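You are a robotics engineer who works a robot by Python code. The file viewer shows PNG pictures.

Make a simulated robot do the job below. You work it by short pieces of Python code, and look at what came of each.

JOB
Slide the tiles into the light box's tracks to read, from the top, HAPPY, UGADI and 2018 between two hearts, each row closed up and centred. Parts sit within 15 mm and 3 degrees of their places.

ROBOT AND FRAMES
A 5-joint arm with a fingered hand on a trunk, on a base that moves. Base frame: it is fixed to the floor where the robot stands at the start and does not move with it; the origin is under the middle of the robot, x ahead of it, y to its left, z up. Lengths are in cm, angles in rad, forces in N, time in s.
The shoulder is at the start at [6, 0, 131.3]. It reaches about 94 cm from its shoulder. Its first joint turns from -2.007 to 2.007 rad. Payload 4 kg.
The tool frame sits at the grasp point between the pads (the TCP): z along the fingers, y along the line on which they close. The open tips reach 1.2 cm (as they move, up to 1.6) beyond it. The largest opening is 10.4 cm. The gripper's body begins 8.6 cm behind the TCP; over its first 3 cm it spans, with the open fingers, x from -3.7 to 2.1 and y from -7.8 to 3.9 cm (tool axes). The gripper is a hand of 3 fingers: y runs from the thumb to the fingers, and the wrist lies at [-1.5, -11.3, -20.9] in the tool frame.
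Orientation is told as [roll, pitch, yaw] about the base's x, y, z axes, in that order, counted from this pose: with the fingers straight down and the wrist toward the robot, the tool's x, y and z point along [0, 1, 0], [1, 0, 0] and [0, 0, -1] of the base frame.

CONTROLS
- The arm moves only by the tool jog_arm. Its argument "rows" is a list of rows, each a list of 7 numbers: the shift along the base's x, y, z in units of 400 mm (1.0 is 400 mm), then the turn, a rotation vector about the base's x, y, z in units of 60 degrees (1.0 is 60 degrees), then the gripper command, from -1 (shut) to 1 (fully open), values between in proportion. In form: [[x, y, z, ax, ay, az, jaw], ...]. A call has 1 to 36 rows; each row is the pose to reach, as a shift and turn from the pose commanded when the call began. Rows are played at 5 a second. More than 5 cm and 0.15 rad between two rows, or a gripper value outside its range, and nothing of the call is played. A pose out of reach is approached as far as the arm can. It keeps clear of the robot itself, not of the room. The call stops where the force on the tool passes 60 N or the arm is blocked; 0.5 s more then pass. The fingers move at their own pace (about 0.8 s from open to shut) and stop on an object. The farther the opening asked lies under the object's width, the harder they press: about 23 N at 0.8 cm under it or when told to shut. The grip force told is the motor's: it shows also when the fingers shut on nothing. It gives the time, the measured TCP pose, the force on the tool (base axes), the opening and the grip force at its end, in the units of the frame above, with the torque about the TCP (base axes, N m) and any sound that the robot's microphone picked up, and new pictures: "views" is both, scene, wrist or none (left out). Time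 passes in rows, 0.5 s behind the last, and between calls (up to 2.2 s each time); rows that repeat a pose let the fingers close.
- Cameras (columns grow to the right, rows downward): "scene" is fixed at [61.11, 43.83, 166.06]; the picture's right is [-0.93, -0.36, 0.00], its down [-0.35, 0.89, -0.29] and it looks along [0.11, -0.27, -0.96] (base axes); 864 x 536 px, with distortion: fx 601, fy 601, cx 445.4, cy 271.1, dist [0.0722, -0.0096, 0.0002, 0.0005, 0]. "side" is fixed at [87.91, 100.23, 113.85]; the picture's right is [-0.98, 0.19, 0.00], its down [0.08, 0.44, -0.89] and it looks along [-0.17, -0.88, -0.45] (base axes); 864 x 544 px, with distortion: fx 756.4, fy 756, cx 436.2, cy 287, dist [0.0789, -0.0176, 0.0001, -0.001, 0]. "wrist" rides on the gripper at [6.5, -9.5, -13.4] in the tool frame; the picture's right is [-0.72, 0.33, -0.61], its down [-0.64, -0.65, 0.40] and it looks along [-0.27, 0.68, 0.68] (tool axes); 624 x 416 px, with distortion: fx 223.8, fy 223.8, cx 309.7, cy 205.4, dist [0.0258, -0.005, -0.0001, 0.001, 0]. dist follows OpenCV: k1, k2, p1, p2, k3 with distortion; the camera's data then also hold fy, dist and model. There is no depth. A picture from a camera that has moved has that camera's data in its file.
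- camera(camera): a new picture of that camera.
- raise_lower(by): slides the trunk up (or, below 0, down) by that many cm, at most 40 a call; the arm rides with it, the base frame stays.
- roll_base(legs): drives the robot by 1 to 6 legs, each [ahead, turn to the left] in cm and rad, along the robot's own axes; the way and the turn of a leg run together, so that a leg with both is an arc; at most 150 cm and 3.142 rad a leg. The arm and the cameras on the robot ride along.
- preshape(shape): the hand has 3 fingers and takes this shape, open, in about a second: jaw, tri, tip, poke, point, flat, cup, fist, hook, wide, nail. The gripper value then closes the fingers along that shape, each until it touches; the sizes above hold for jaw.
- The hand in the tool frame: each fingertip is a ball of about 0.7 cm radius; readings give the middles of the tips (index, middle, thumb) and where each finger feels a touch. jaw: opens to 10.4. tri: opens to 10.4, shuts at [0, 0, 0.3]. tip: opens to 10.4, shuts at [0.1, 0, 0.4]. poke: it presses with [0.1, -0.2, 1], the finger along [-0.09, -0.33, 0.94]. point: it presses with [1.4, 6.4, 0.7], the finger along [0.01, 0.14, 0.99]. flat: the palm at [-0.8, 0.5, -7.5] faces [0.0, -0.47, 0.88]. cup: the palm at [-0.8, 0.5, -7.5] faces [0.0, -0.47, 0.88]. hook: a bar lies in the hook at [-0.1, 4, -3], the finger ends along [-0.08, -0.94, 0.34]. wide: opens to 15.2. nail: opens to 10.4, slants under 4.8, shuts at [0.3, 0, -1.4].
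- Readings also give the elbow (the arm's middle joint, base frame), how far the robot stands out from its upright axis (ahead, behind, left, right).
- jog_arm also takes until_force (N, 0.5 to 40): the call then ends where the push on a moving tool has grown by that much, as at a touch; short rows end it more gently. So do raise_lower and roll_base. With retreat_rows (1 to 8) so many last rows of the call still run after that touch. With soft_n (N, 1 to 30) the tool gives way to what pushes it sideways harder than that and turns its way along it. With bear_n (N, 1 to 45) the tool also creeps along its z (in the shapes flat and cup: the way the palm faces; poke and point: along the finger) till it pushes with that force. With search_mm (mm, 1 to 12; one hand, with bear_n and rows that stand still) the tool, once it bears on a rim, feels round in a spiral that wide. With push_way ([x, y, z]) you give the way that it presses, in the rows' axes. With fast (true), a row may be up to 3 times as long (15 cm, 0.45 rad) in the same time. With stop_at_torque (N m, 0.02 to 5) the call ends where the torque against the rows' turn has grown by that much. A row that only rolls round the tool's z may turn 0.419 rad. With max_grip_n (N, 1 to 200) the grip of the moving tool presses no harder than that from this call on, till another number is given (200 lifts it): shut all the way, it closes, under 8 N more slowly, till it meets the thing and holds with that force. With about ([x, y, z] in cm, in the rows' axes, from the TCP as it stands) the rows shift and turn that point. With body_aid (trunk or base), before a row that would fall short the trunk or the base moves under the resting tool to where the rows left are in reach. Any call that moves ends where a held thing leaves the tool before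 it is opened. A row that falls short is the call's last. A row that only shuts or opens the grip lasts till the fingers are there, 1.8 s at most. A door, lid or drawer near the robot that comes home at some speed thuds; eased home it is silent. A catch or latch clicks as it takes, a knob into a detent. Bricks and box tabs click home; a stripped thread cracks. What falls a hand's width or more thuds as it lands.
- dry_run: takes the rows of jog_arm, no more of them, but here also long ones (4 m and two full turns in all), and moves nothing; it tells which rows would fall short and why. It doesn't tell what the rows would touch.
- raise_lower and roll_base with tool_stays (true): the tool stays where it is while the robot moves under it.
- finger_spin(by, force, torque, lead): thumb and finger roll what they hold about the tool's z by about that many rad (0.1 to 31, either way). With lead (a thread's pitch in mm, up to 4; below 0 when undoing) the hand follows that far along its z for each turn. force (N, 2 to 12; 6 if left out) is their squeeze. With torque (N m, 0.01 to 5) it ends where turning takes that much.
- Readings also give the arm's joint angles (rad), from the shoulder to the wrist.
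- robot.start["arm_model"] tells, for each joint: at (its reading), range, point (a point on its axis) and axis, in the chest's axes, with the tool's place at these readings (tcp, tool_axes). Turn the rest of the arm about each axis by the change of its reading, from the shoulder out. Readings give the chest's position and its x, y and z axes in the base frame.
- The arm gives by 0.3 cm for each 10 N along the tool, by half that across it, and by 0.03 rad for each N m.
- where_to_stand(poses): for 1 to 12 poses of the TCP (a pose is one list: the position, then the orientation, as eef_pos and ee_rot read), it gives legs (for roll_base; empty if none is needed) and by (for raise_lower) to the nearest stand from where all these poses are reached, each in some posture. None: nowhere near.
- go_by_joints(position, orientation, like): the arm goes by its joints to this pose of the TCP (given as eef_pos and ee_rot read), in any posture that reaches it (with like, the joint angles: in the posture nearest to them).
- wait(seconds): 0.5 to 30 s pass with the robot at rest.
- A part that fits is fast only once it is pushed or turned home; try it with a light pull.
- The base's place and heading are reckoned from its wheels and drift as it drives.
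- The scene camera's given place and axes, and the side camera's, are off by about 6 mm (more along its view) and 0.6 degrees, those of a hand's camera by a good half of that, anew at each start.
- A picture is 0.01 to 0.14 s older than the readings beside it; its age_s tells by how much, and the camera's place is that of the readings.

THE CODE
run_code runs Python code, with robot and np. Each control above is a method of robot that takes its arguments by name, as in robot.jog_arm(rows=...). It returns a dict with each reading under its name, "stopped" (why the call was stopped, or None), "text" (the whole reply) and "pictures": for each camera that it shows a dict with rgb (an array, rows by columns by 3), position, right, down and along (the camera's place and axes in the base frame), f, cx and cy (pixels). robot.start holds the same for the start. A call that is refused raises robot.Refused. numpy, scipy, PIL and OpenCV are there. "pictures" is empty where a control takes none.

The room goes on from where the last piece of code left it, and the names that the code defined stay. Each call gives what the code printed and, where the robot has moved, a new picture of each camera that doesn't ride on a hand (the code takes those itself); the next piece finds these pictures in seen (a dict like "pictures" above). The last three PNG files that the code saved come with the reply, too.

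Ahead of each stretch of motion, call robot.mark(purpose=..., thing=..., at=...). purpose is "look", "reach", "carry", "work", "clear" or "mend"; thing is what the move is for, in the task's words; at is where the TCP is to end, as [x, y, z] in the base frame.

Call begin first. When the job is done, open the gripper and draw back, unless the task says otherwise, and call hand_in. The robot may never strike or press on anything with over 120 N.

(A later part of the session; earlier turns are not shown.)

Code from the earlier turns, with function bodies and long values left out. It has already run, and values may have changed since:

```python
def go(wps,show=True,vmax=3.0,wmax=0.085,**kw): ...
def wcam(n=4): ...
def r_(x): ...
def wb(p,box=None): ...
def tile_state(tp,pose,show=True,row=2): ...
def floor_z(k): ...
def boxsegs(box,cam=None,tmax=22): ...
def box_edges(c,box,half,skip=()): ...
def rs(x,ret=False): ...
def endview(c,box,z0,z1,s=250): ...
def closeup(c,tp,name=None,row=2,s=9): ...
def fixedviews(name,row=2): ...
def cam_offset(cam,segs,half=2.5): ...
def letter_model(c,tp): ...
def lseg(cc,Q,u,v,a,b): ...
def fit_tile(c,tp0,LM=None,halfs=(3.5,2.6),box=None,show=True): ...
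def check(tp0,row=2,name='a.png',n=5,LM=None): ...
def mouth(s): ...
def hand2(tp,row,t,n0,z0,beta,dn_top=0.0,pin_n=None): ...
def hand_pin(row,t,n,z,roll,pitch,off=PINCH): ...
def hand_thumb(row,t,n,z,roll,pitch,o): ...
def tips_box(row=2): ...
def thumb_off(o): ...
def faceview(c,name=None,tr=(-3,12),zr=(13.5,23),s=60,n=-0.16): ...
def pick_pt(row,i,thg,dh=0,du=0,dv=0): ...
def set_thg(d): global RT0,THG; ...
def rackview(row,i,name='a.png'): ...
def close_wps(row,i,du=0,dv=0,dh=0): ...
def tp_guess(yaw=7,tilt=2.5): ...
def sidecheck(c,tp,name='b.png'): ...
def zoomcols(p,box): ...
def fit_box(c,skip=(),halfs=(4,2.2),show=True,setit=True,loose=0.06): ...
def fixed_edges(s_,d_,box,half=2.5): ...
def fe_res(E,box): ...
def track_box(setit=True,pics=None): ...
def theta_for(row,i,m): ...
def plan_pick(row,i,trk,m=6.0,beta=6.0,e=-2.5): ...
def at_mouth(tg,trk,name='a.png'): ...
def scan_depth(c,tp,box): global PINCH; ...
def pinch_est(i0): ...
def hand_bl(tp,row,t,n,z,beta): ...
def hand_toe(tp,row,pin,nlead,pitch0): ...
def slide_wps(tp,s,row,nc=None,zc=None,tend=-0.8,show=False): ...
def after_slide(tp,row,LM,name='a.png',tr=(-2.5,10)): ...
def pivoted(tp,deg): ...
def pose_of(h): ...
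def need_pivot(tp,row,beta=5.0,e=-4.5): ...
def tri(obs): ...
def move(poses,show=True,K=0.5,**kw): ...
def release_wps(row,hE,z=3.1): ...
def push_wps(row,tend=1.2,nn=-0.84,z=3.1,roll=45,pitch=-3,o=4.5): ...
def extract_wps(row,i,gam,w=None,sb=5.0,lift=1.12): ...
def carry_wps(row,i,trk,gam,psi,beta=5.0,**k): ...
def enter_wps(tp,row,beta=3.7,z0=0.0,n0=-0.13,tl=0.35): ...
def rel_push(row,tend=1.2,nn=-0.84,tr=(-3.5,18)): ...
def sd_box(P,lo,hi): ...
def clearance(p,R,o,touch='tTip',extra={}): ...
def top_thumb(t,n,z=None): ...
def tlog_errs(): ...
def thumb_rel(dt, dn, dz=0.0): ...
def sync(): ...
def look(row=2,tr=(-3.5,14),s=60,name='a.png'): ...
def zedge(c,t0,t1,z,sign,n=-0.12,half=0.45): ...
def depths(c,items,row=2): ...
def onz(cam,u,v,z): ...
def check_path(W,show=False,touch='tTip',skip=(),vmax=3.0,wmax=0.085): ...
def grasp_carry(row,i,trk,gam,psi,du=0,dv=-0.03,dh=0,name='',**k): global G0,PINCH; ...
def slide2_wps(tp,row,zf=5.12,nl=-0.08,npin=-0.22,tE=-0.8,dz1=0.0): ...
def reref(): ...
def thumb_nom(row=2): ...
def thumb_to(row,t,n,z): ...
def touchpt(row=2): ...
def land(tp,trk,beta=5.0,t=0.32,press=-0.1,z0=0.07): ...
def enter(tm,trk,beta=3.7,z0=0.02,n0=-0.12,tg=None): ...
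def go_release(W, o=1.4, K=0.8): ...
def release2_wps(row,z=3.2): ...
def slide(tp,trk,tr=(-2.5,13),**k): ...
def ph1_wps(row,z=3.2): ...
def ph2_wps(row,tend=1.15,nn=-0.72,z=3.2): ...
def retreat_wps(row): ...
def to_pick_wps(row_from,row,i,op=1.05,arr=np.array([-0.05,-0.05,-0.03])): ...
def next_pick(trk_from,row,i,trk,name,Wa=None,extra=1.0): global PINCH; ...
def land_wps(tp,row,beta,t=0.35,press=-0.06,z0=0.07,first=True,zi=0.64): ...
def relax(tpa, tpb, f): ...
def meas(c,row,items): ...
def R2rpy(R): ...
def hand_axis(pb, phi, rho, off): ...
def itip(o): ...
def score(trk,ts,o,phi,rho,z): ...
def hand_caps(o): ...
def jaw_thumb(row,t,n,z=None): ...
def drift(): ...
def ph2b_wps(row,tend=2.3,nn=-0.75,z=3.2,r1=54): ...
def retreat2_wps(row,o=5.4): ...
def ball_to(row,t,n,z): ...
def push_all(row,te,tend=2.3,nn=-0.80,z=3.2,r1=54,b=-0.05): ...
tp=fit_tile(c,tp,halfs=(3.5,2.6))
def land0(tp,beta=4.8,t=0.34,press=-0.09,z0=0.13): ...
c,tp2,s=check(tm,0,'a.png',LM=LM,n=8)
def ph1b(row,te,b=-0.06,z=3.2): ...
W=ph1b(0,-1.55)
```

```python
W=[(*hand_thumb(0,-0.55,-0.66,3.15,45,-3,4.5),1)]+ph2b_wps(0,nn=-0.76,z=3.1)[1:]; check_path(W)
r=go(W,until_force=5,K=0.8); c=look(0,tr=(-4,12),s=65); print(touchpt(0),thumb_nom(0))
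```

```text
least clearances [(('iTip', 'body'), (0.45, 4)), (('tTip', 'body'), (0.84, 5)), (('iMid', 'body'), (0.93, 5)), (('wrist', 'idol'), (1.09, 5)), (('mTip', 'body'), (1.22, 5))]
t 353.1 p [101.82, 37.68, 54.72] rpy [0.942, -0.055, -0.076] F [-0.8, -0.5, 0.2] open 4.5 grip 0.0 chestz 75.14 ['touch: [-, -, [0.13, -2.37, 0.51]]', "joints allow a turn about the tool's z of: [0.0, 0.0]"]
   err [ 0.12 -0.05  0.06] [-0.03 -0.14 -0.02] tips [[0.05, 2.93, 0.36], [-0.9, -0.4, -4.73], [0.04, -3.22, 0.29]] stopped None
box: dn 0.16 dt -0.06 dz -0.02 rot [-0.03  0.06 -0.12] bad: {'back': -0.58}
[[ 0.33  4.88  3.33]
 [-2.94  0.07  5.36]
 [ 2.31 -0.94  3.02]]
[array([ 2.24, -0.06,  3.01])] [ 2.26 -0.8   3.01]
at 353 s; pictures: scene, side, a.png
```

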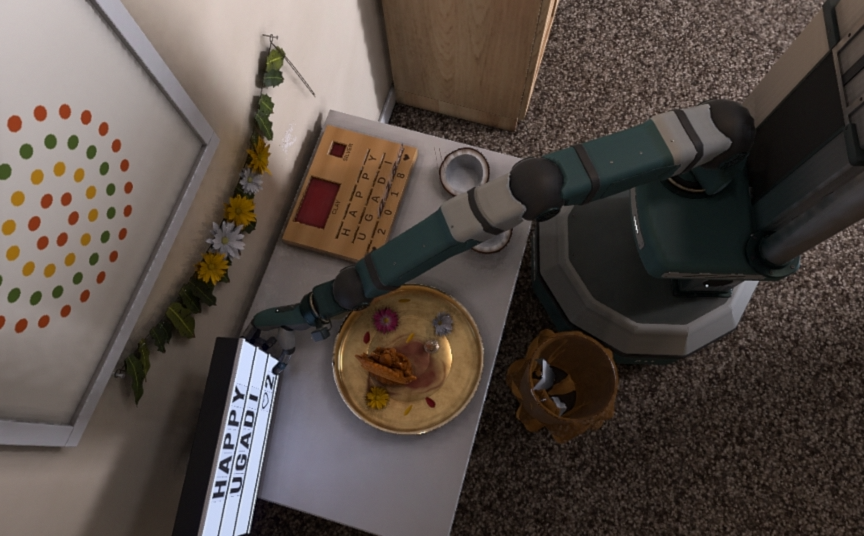

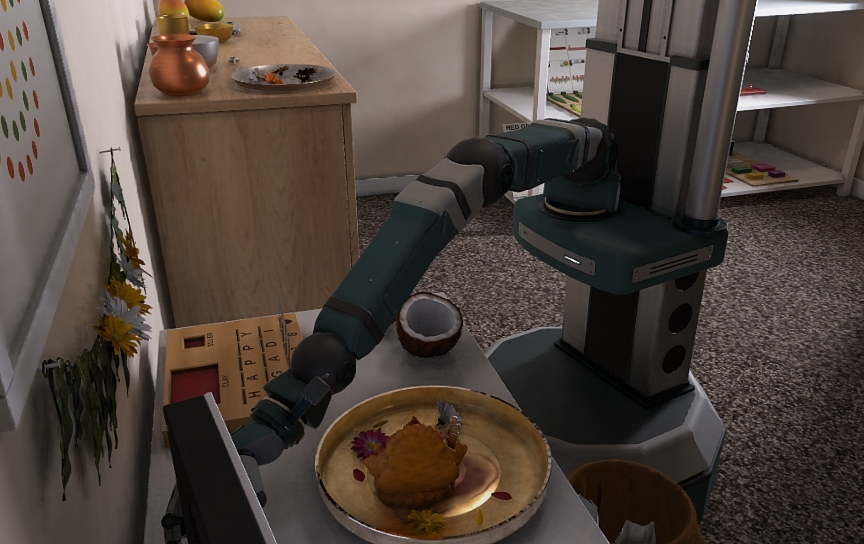

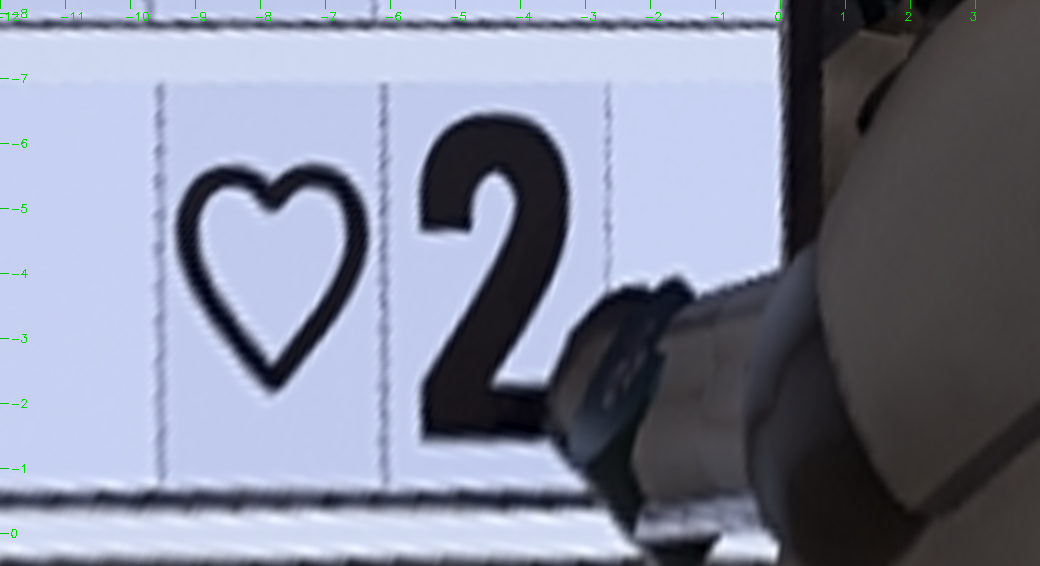

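```python
sync(); Wa=retreat2_wps(0,o=5.3)
gam,psi=next_pick(0,2,2,0,'tile 0',Wa=Wa,extra=2.5)
```

```text
theta 18.0 gamma 10.6
least clearances [(('iTip', 'rack'), (-2.51, 22)), (('iMid', 'rack'), (-1.35, 22)), (('tTip', 'rack'), (-1.07, 21)), (('tMid', 'rack'), (-0.11, 22)), (('mTip', 'rack'), (0.31, 22))]
t 358.4 p [92.72, 0.13, 57.11] rpy [0.316, -0.005, -0.033] F [-0.3, 0.0, -0.1] open 0.88 grip 0.0 chestz 75.14 ["joints allow a turn about the tool's z of: [0.0, 0.0]"]
   err [-0.02 -0.02 -0.19] [ 0.08 -0.27  0.02] tips [[0.11, 1.14, 0.53], [-0.9, -0.4, -4.73], [-0.02, -1.32, 0.3]] stopped None
pinch in rack [-1.12  1.34  3.39] slot ('0', -2.155, 1.31) misalign 6.1
box moved: n 1.313 t 1.743 yaw 2.49 {}
at 358 s; pictures: scene, side, a.png
```

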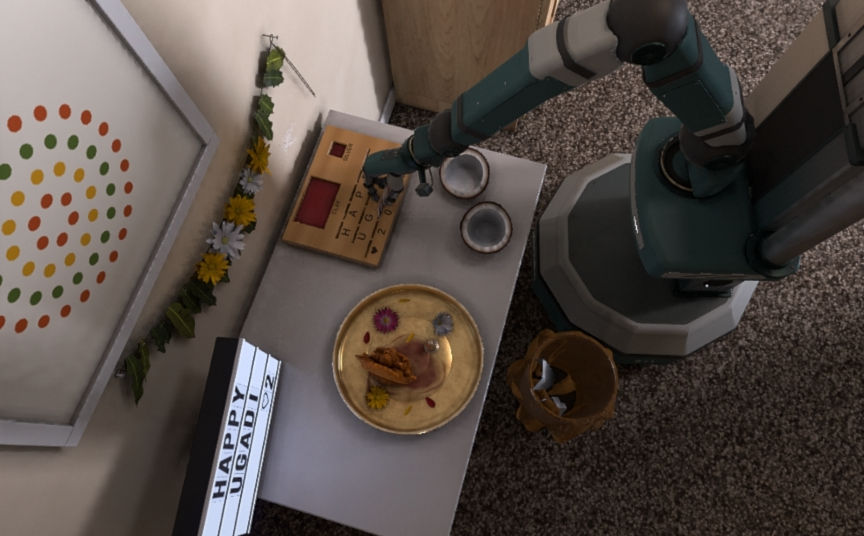

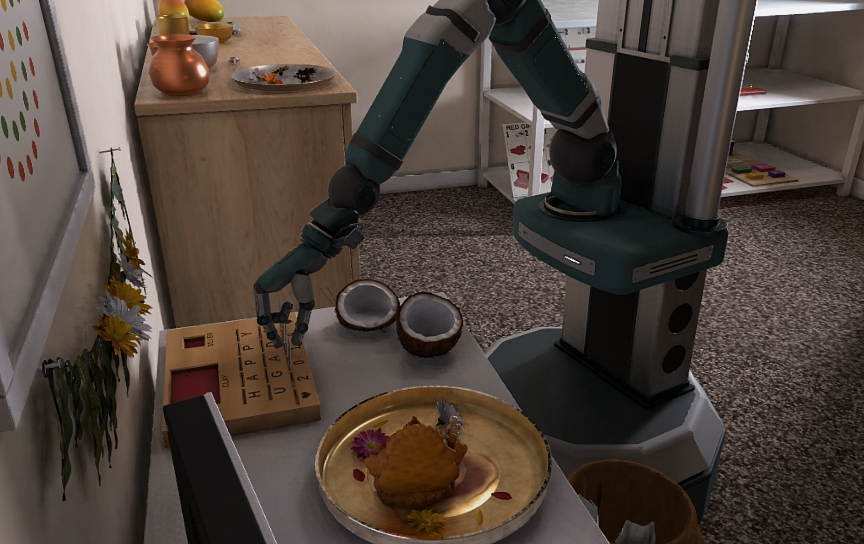

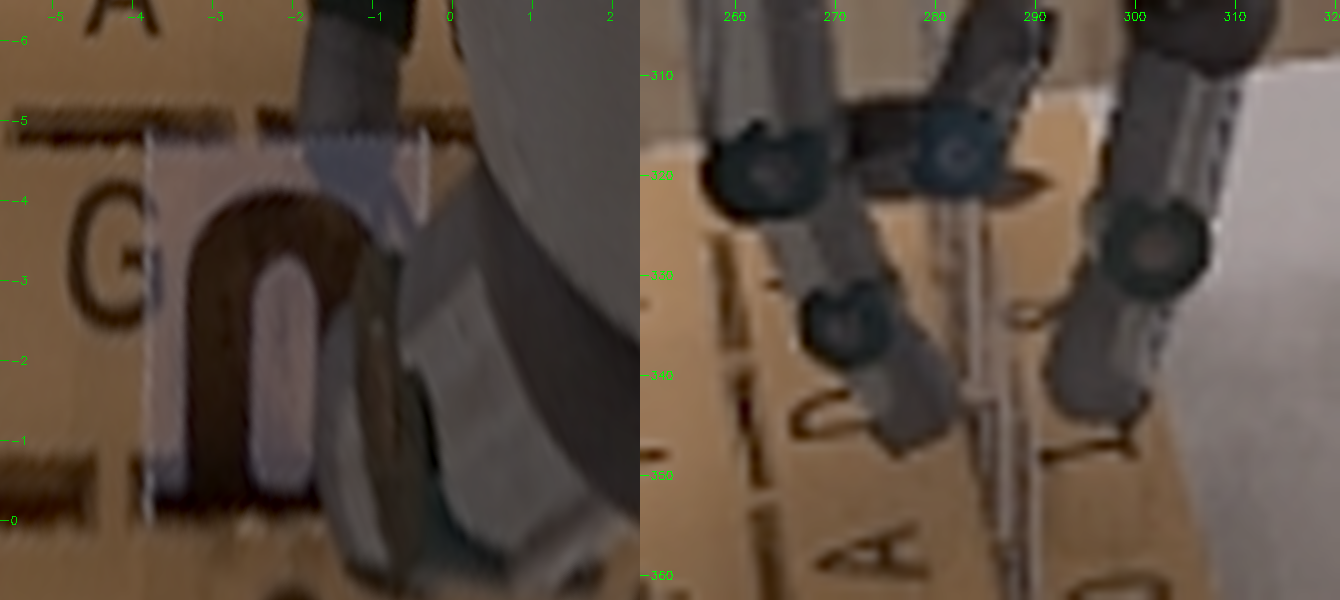

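```python
c,tp,tg=grasp_carry(2,2,0,gam,psi,dv=0.0,dh=0.05,name='tile 0',sb=5.8)
c=wcam(12); fit_box(c); tp=fit_tile(c,tp,halfs=(3.5,2.6)); s=tile_state(tp,c['pose'],row=0); LM=letter_model(c,tp)
```

```text
t 359.7 p [92.8, 0.05, 57.48] rpy [0.316, -0.005, -0.033] F [-1.2, 0.0, -0.2] open 0.0 grip 2.8 chestz 75.14 ['mean force: [0.06, 0.07, 0.05]', 'touch: [[0.1, -0.03, 0.44], -, [0.08, -0.03, 0.21]]', "joints allow a turn about the tool's z of: [0.0, 0.0]"]
   err [ 0.08 -0.01  0.11] [ 0.11 -0.23 -0.  ] tips [[0.07, 0.51, 0.43], [-0.98, -0.35, -5.14], [-0.03, -0.66, 0.35]] stopped None
pinch in rack [-1.07  1.39  3.71] slot ('0', -2.155, 1.31) misalign 6.1
PINCH [ 0.08 -0.03  0.35]
extract: w 2.70 sideways -1.58
least clearances [(('iTip', 'rack'), (-2.0, 0)), (('tTip', 'rack'), (-1.72, 0)), (('iMid', 'rack'), (-0.83, 0)), (('tMid', 'rack'), (-0.23, 0)), (('mTip', 'rack'), (0.82, 0))]
t 364.6 p [99.86, 31.93, 56.92] rpy [0.629, -0.01, 0.03] F [-0.3, 0.0, -0.5] open 0.0 grip 3.0 chestz 75.14 ['touch: [[0.15, -0.1, 0.38], -, [0.19, -0.2, 0.45]]', "joints allow a turn about the tool's z of: [0.0, 0.0]"]
   err [-0.25  0.19 -0.07] [-0.29  0.4   0.13] tips [[0.14, 0.48, 0.4], [-0.85, -0.4, -5.32], [0.1, -0.82, 0.41]] stopped None
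PINCH [ 0.13 -0.09  0.38]
box: dn 0.09 dt 0.04 dz -0.11 rot [-0.01  0.01 -0.14] bad: {}
tile: in-plane -11.7 tilt 1.3 yaw 6.5 | pinch 0.77 from right, 1.50 from top | mad 0.07 out 1 n [9, 5, 8, 7] 0
  BL [-0.71 -0.9   0.57] TL [-1.4  -1.13  7.15] pinch [-3.83 -1.37  5.37] beta 6.0 toe-out -6.5
beta 3.5 toe-out -4.7 [33.17  0.66]
beta 5 toe-out -5.9 [34.68  0.83]
box: dn 0.09 dt 0.04 dz -0.11 rot [-0.01  0.01 -0.14] bad: {}
tile: in-plane -11.7 tilt 1.3 yaw 6.7 | pinch 0.77 from right, 1.51 from top | mad 0.11 out 1 n [9, 5, 8, 7] 0
  BL [-0.71 -0.9   0.57] TL [-1.4  -1.14  7.15] pinch [-3.83 -1.37  5.37] beta 6.0 toe-out -6.3
at 365 s; pictures: scene, side, b.png, a.png
```

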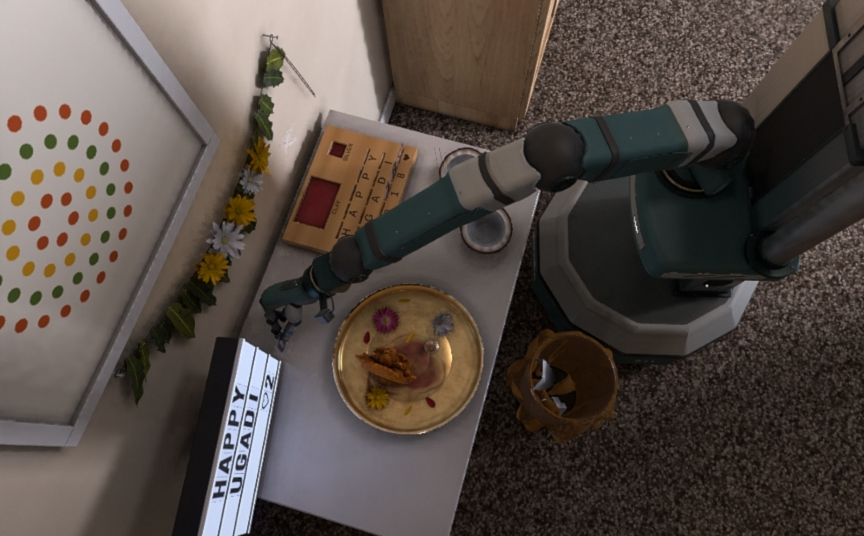

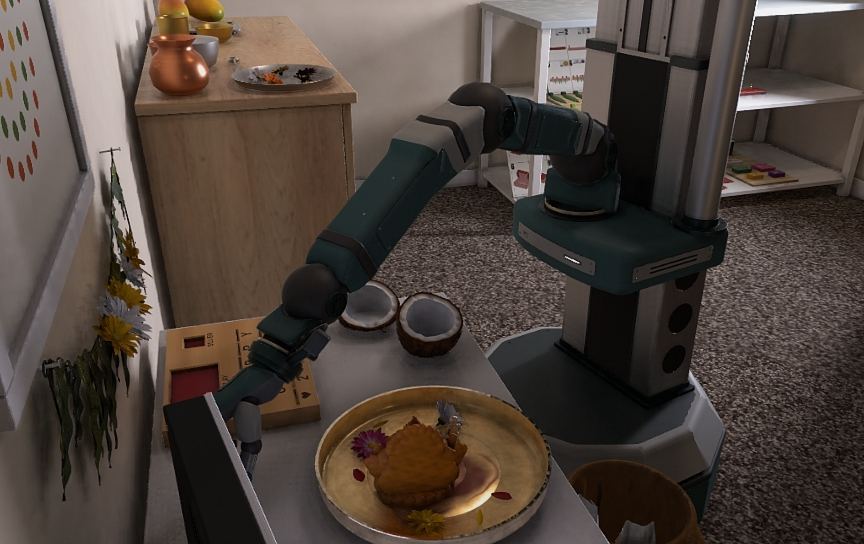

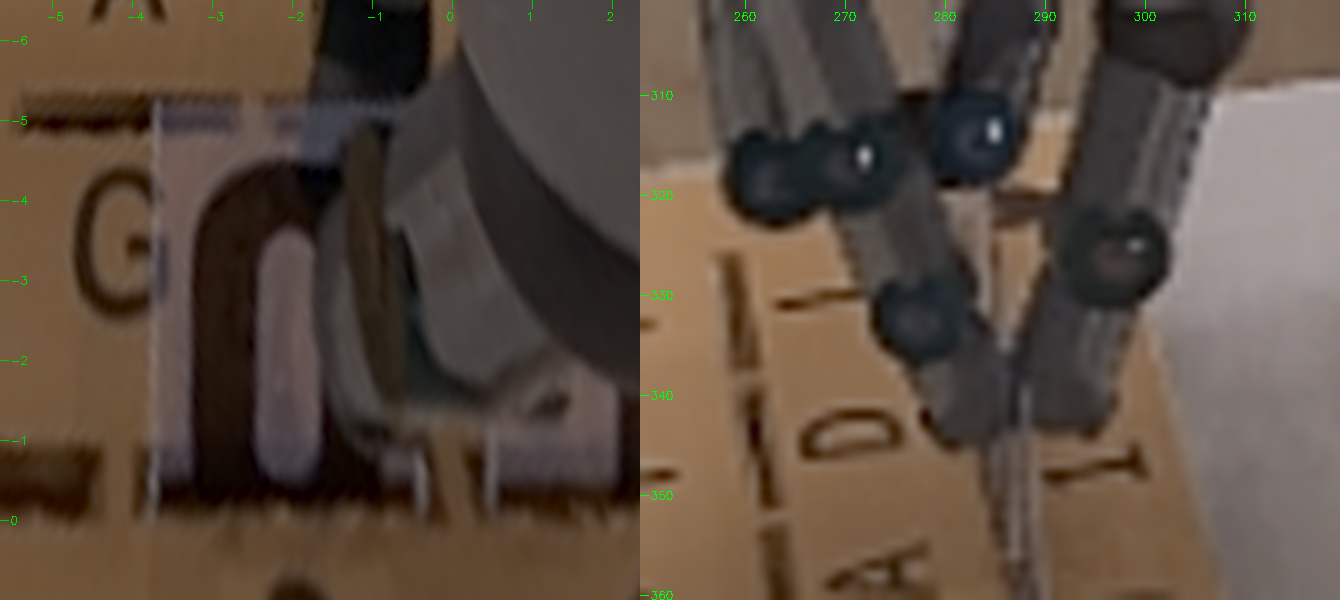

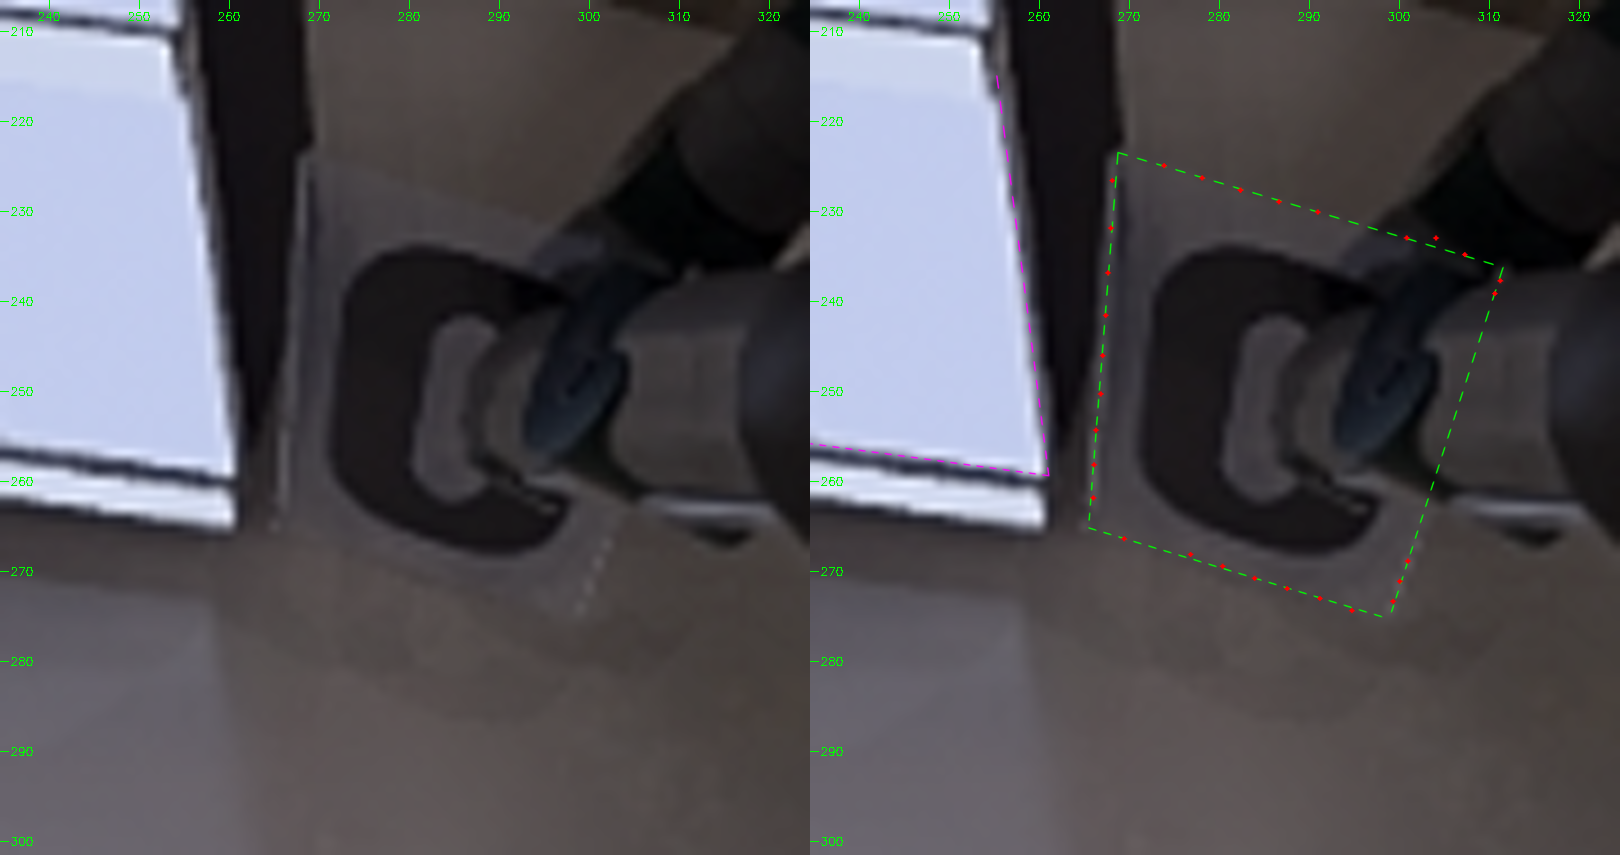

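```python
c,tp1,s=land0(tp,beta=4.7,t=0.33,press=-0.09,z0=0.2)
```

```text
t 366.4 p [100.54, 33.19, 56.68] rpy [0.6, 0.017, 0.044] F [-0.2, 0.5, 0.4] open 0.0 grip 3.3 chestz 75.14 ['touch: [[0.13, -0.07, 0.43], -, [0.15, -0.24, 0.29]]', "joints allow a turn about the tool's z of: [0.0, 0.0]"]
   err [ 0.01 -0.11  0.  ] [ 0.04  0.07 -0.13] tips [[0.14, 0.48, 0.4], [-0.85, -0.4, -5.32], [0.1, -0.82, 0.41]] stopped None
box: dn 0.05 dt -0.01 dz -0.10 rot [-0.05  0.07 -0.09] bad: {}
tile: in-plane -11.0 tilt 1.9 yaw 8.2 | pinch 0.78 from right, 1.48 from top | mad 0.07 out 4 n [0, 5, 8, 6] 28
  BL [ 0.37 -0.11  0.24] TL [-0.25 -0.12  6.83] pinch [-2.7 -0.3  5.1] beta 5.4 toe-out -4.1
(array([ 0.  , -0.13,  0.2 ]), array([ 0.  , -0.1 ,  6.85]))
at 366 s; pictures: scene, side, a.png
```

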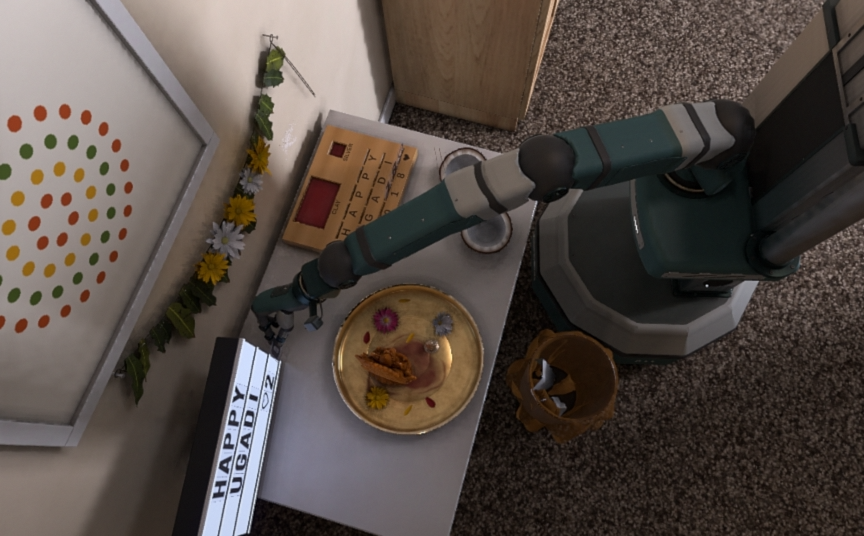

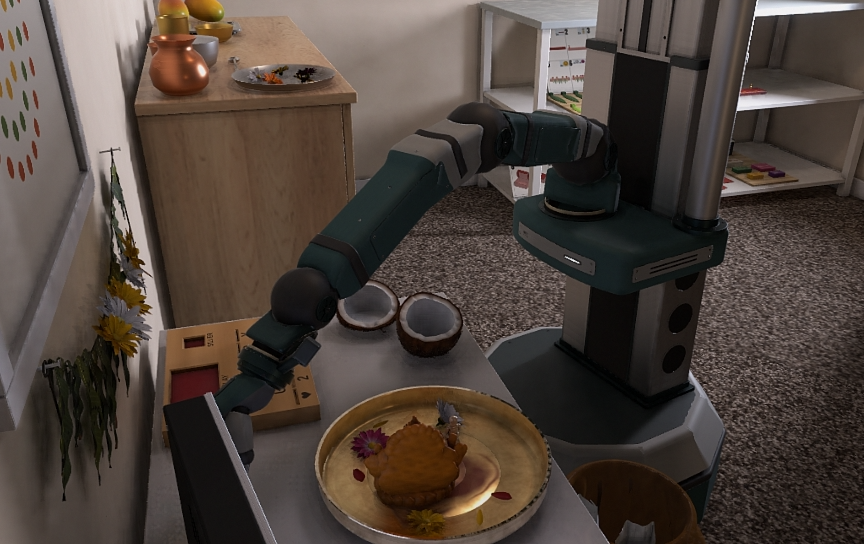

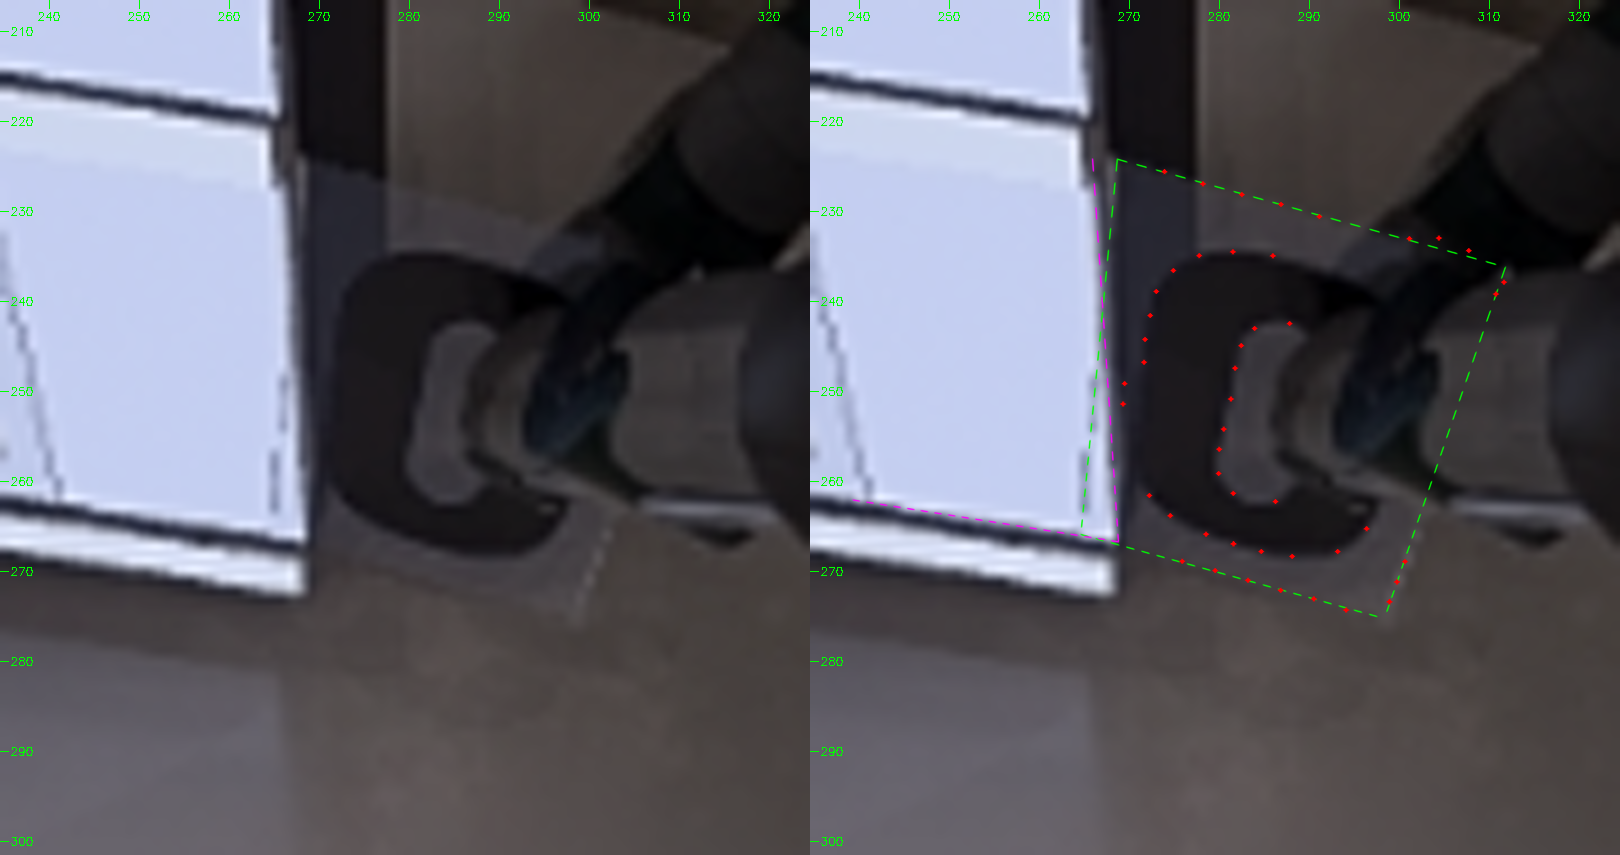

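```python
def enter0(tm,beta=3.9,z0=0.19,n0=-0.14,tl=0.38):
    r=go(enter_wps(tm,0,beta=beta,z0=z0,n0=n0,tl=tl),until_force=4,K=0.8)
    c,tp2,s=check(tm,0,'a.png',LM=LM,n=8); print(mouth(s)); faceview(c,'b.png',tr=(-4,7),zr=(floor_z(0)-1,floor_z(0)+7.7),s=90,n=-0.12); return c,tp2,s
c,tp2,s=enter0(0.5*tp+0.5*tp1,z0=0.19,n0=-0.135)
```

```text
t 367.6 p [100.57, 33.79, 56.78] rpy [0.58, 0.012, 0.069] F [0.2, 0.1, 0.0] open 0.0 grip 2.8 chestz 75.14 ['touch: [[0.05, -0.13, 0.49], -, [0.18, -0.24, 0.44]]', "joints allow a turn about the tool's z of: [0.0, 0.0]"]
   err [ 0.11 -0.02  0.  ] [ 0.01 -0.03  0.01] tips [[0.14, 0.48, 0.4], [-0.85, -0.4, -5.32], [0.1, -0.82, 0.41]] stopped None
box: dn 0.12 dt -0.05 dz -0.10 rot [ 0.04  0.08 -0.1 ] bad: {'back': -0.49, 'face0': 1.05}
tile: in-plane -11.4 tilt 1.8 yaw 8.4 | pinch 0.77 from right, 1.47 from top | mad 0.04 out 1 n [0, 5, 6, 5] 19
  BL [ 0.81 -0.1   0.21] TL [ 0.37 -0.1   6.82] pinch [-2.13 -0.22  5.18] beta 3.7 toe-out -2.6
(array([ 0.  , -0.13,  0.16]), array([ 0.  , -0.12,  6.79]))
at 368 s; pictures: scene, side, a.png, b.png
```

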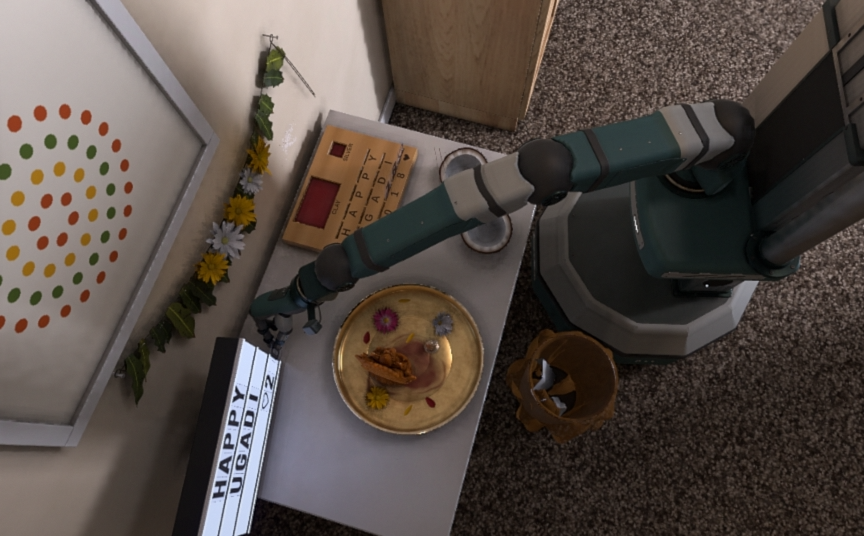

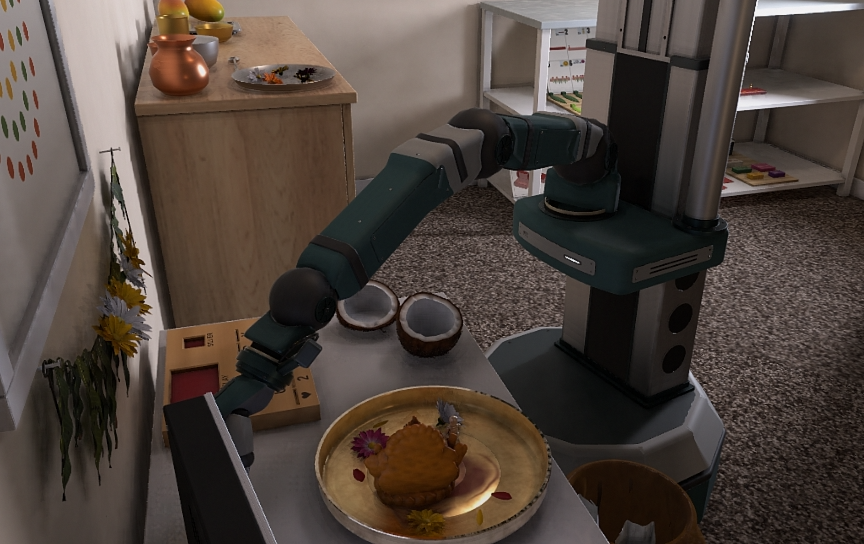

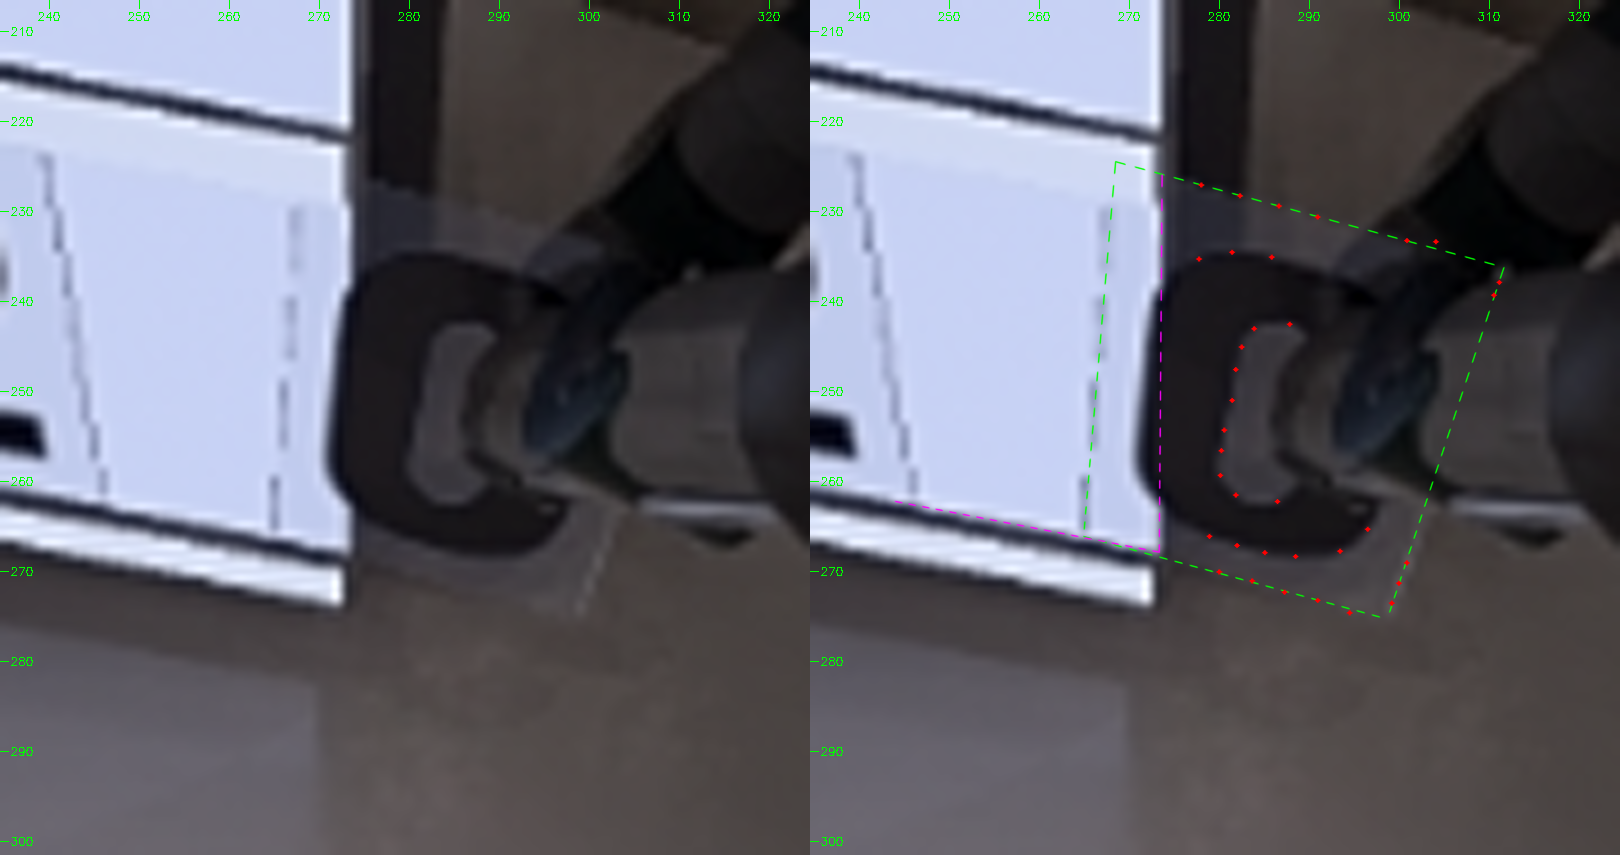

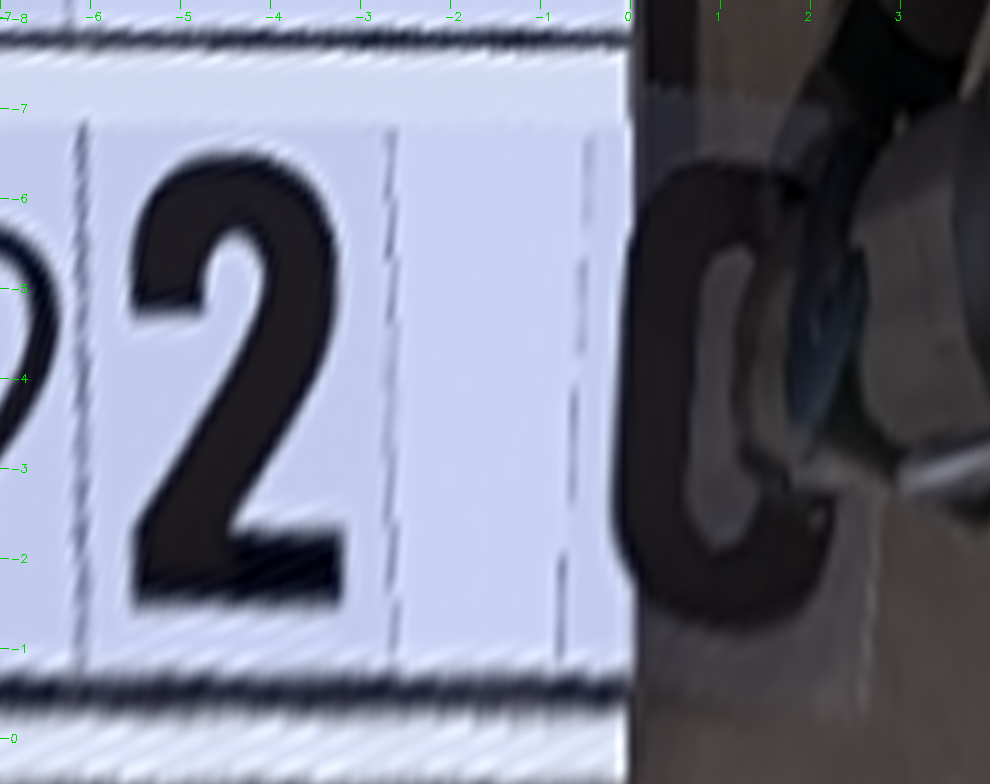

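```python
out=slide(relax(tp,tp2,0.45),0,nl=-0.11,npin=-0.22,zf=5.27,tE=-0.8,dz1=0.02)
```

```text
BL [ 1.25 -0.11  0.25] TL [ 0.82 -0.11  6.86] pinch [-1.68 -0.26  5.23] beta 3.7 toe-out -3.3
  BL [ 2.1  -0.11  0.31] TL [ 1.72 -0.11  6.92] pinch [-0.8  -0.22  5.3 ] beta 3.3 toe-out -2.4
t 369.1 p [100.25, 34.92, 56.97] rpy [0.575, 0.01, 0.084] F [0.1, -0.3, -0.6] open 0.0 grip 3.4 chestz 75.14 ['touch: [[0.1, -0.06, 0.43], -, [0.13, -0.21, 0.42]]', "joints allow a turn about the tool's z of: [0.0, 0.0]"]
   err [ 0.01 -0.12  0.08] [ 0.13 -0.07 -0.12] tips [[0.12, 0.45, 0.4], [-0.85, -0.4, -5.32], [0.1, -0.82, 0.41]] stopped None
box: dn 0.14 dt -0.12 dz -0.05 rot [-0.01  0.05 -0.14] bad: {'back': -0.63}
tile: in-plane -12.9 tilt 1.5 yaw 7.0 | pinch 0.80 from right, 1.49 from top | mad 0.06 out 0 n [0, 5, 3, 2] 28
  BL [ 1.92 -0.12  0.31] TL [ 1.68 -0.11  6.92] pinch [-0.84 -0.26  5.34] beta 2.1 toe-out -3.1
(array([ 0.  , -0.22,  0.24]), array([ 0.  , -0.21,  6.86]))
at 369 s; pictures: scene, side, a.png
```

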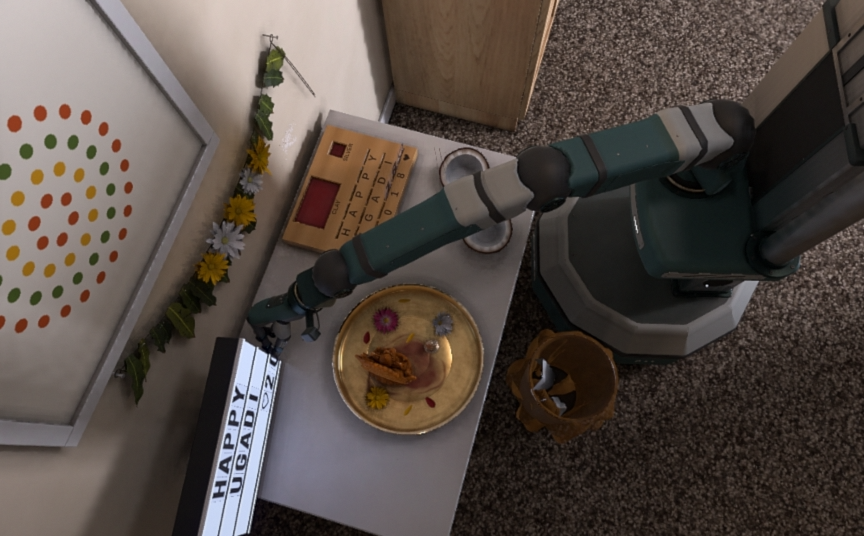

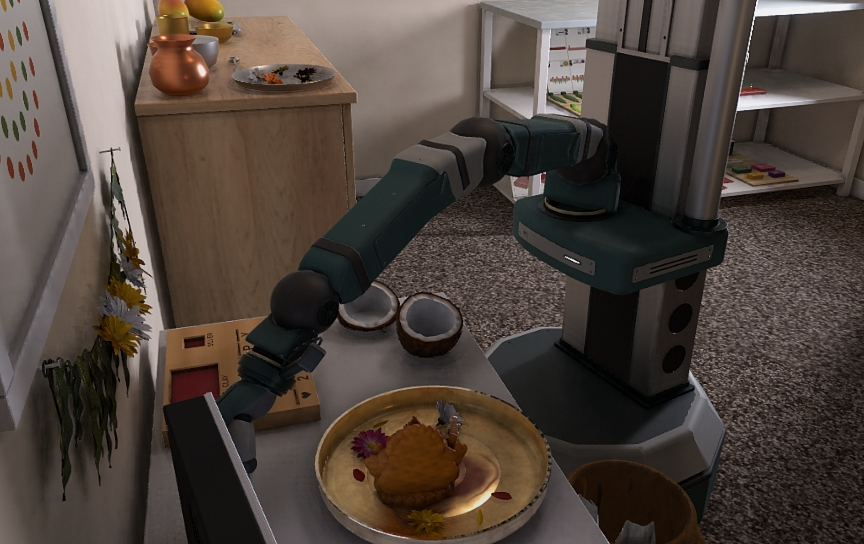

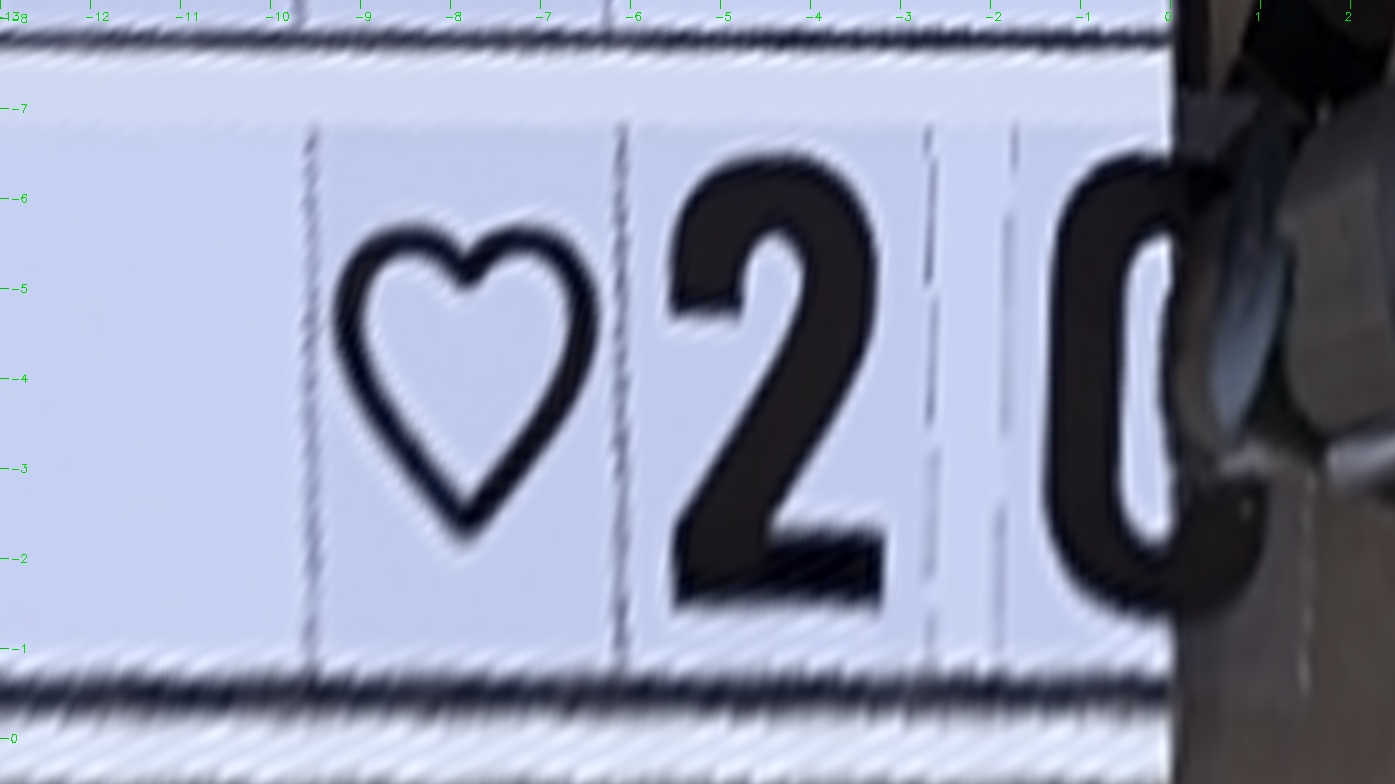

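```python
W=release2_wps(0); check_path(W)
robot.mark(purpose='clear',thing='tile 0',at=list(map(float,W[-1][0])))
r=go_release(W); c=look(0,tr=(-4,14),s=60)
```

```text
least clearances [(('iTip', 'body'), (0.97, 0)), (('tTip', 'rail1'), (1.46, 0)), (('iMid', 'body'), (1.76, 0)), (('iTip', 'rail1'), (1.81, 0)), (('tTip', 'body'), (1.85, 0))]
t 371.6 p [103.83, 33.11, 54.64] rpy [0.779, -0.054, -0.058] F [0.7, -0.6, 0.6] open 4.17 grip 0.1 chestz 75.14 ["joints allow a turn about the tool's z of: [0.0, 0.0]"]
   err [-0.04  0.12 -0.24] rows 7 time 2.5 None
box: dn 0.12 dt 0.04 dz -0.17 rot [-0.16  0.07 -0.12] bad: {}
[[-4.69  5.62  3.24]
 [-7.58  1.    6.07]
 [-2.75 -0.15  3.03]]
at 372 s; pictures: scene, side, a.png
```

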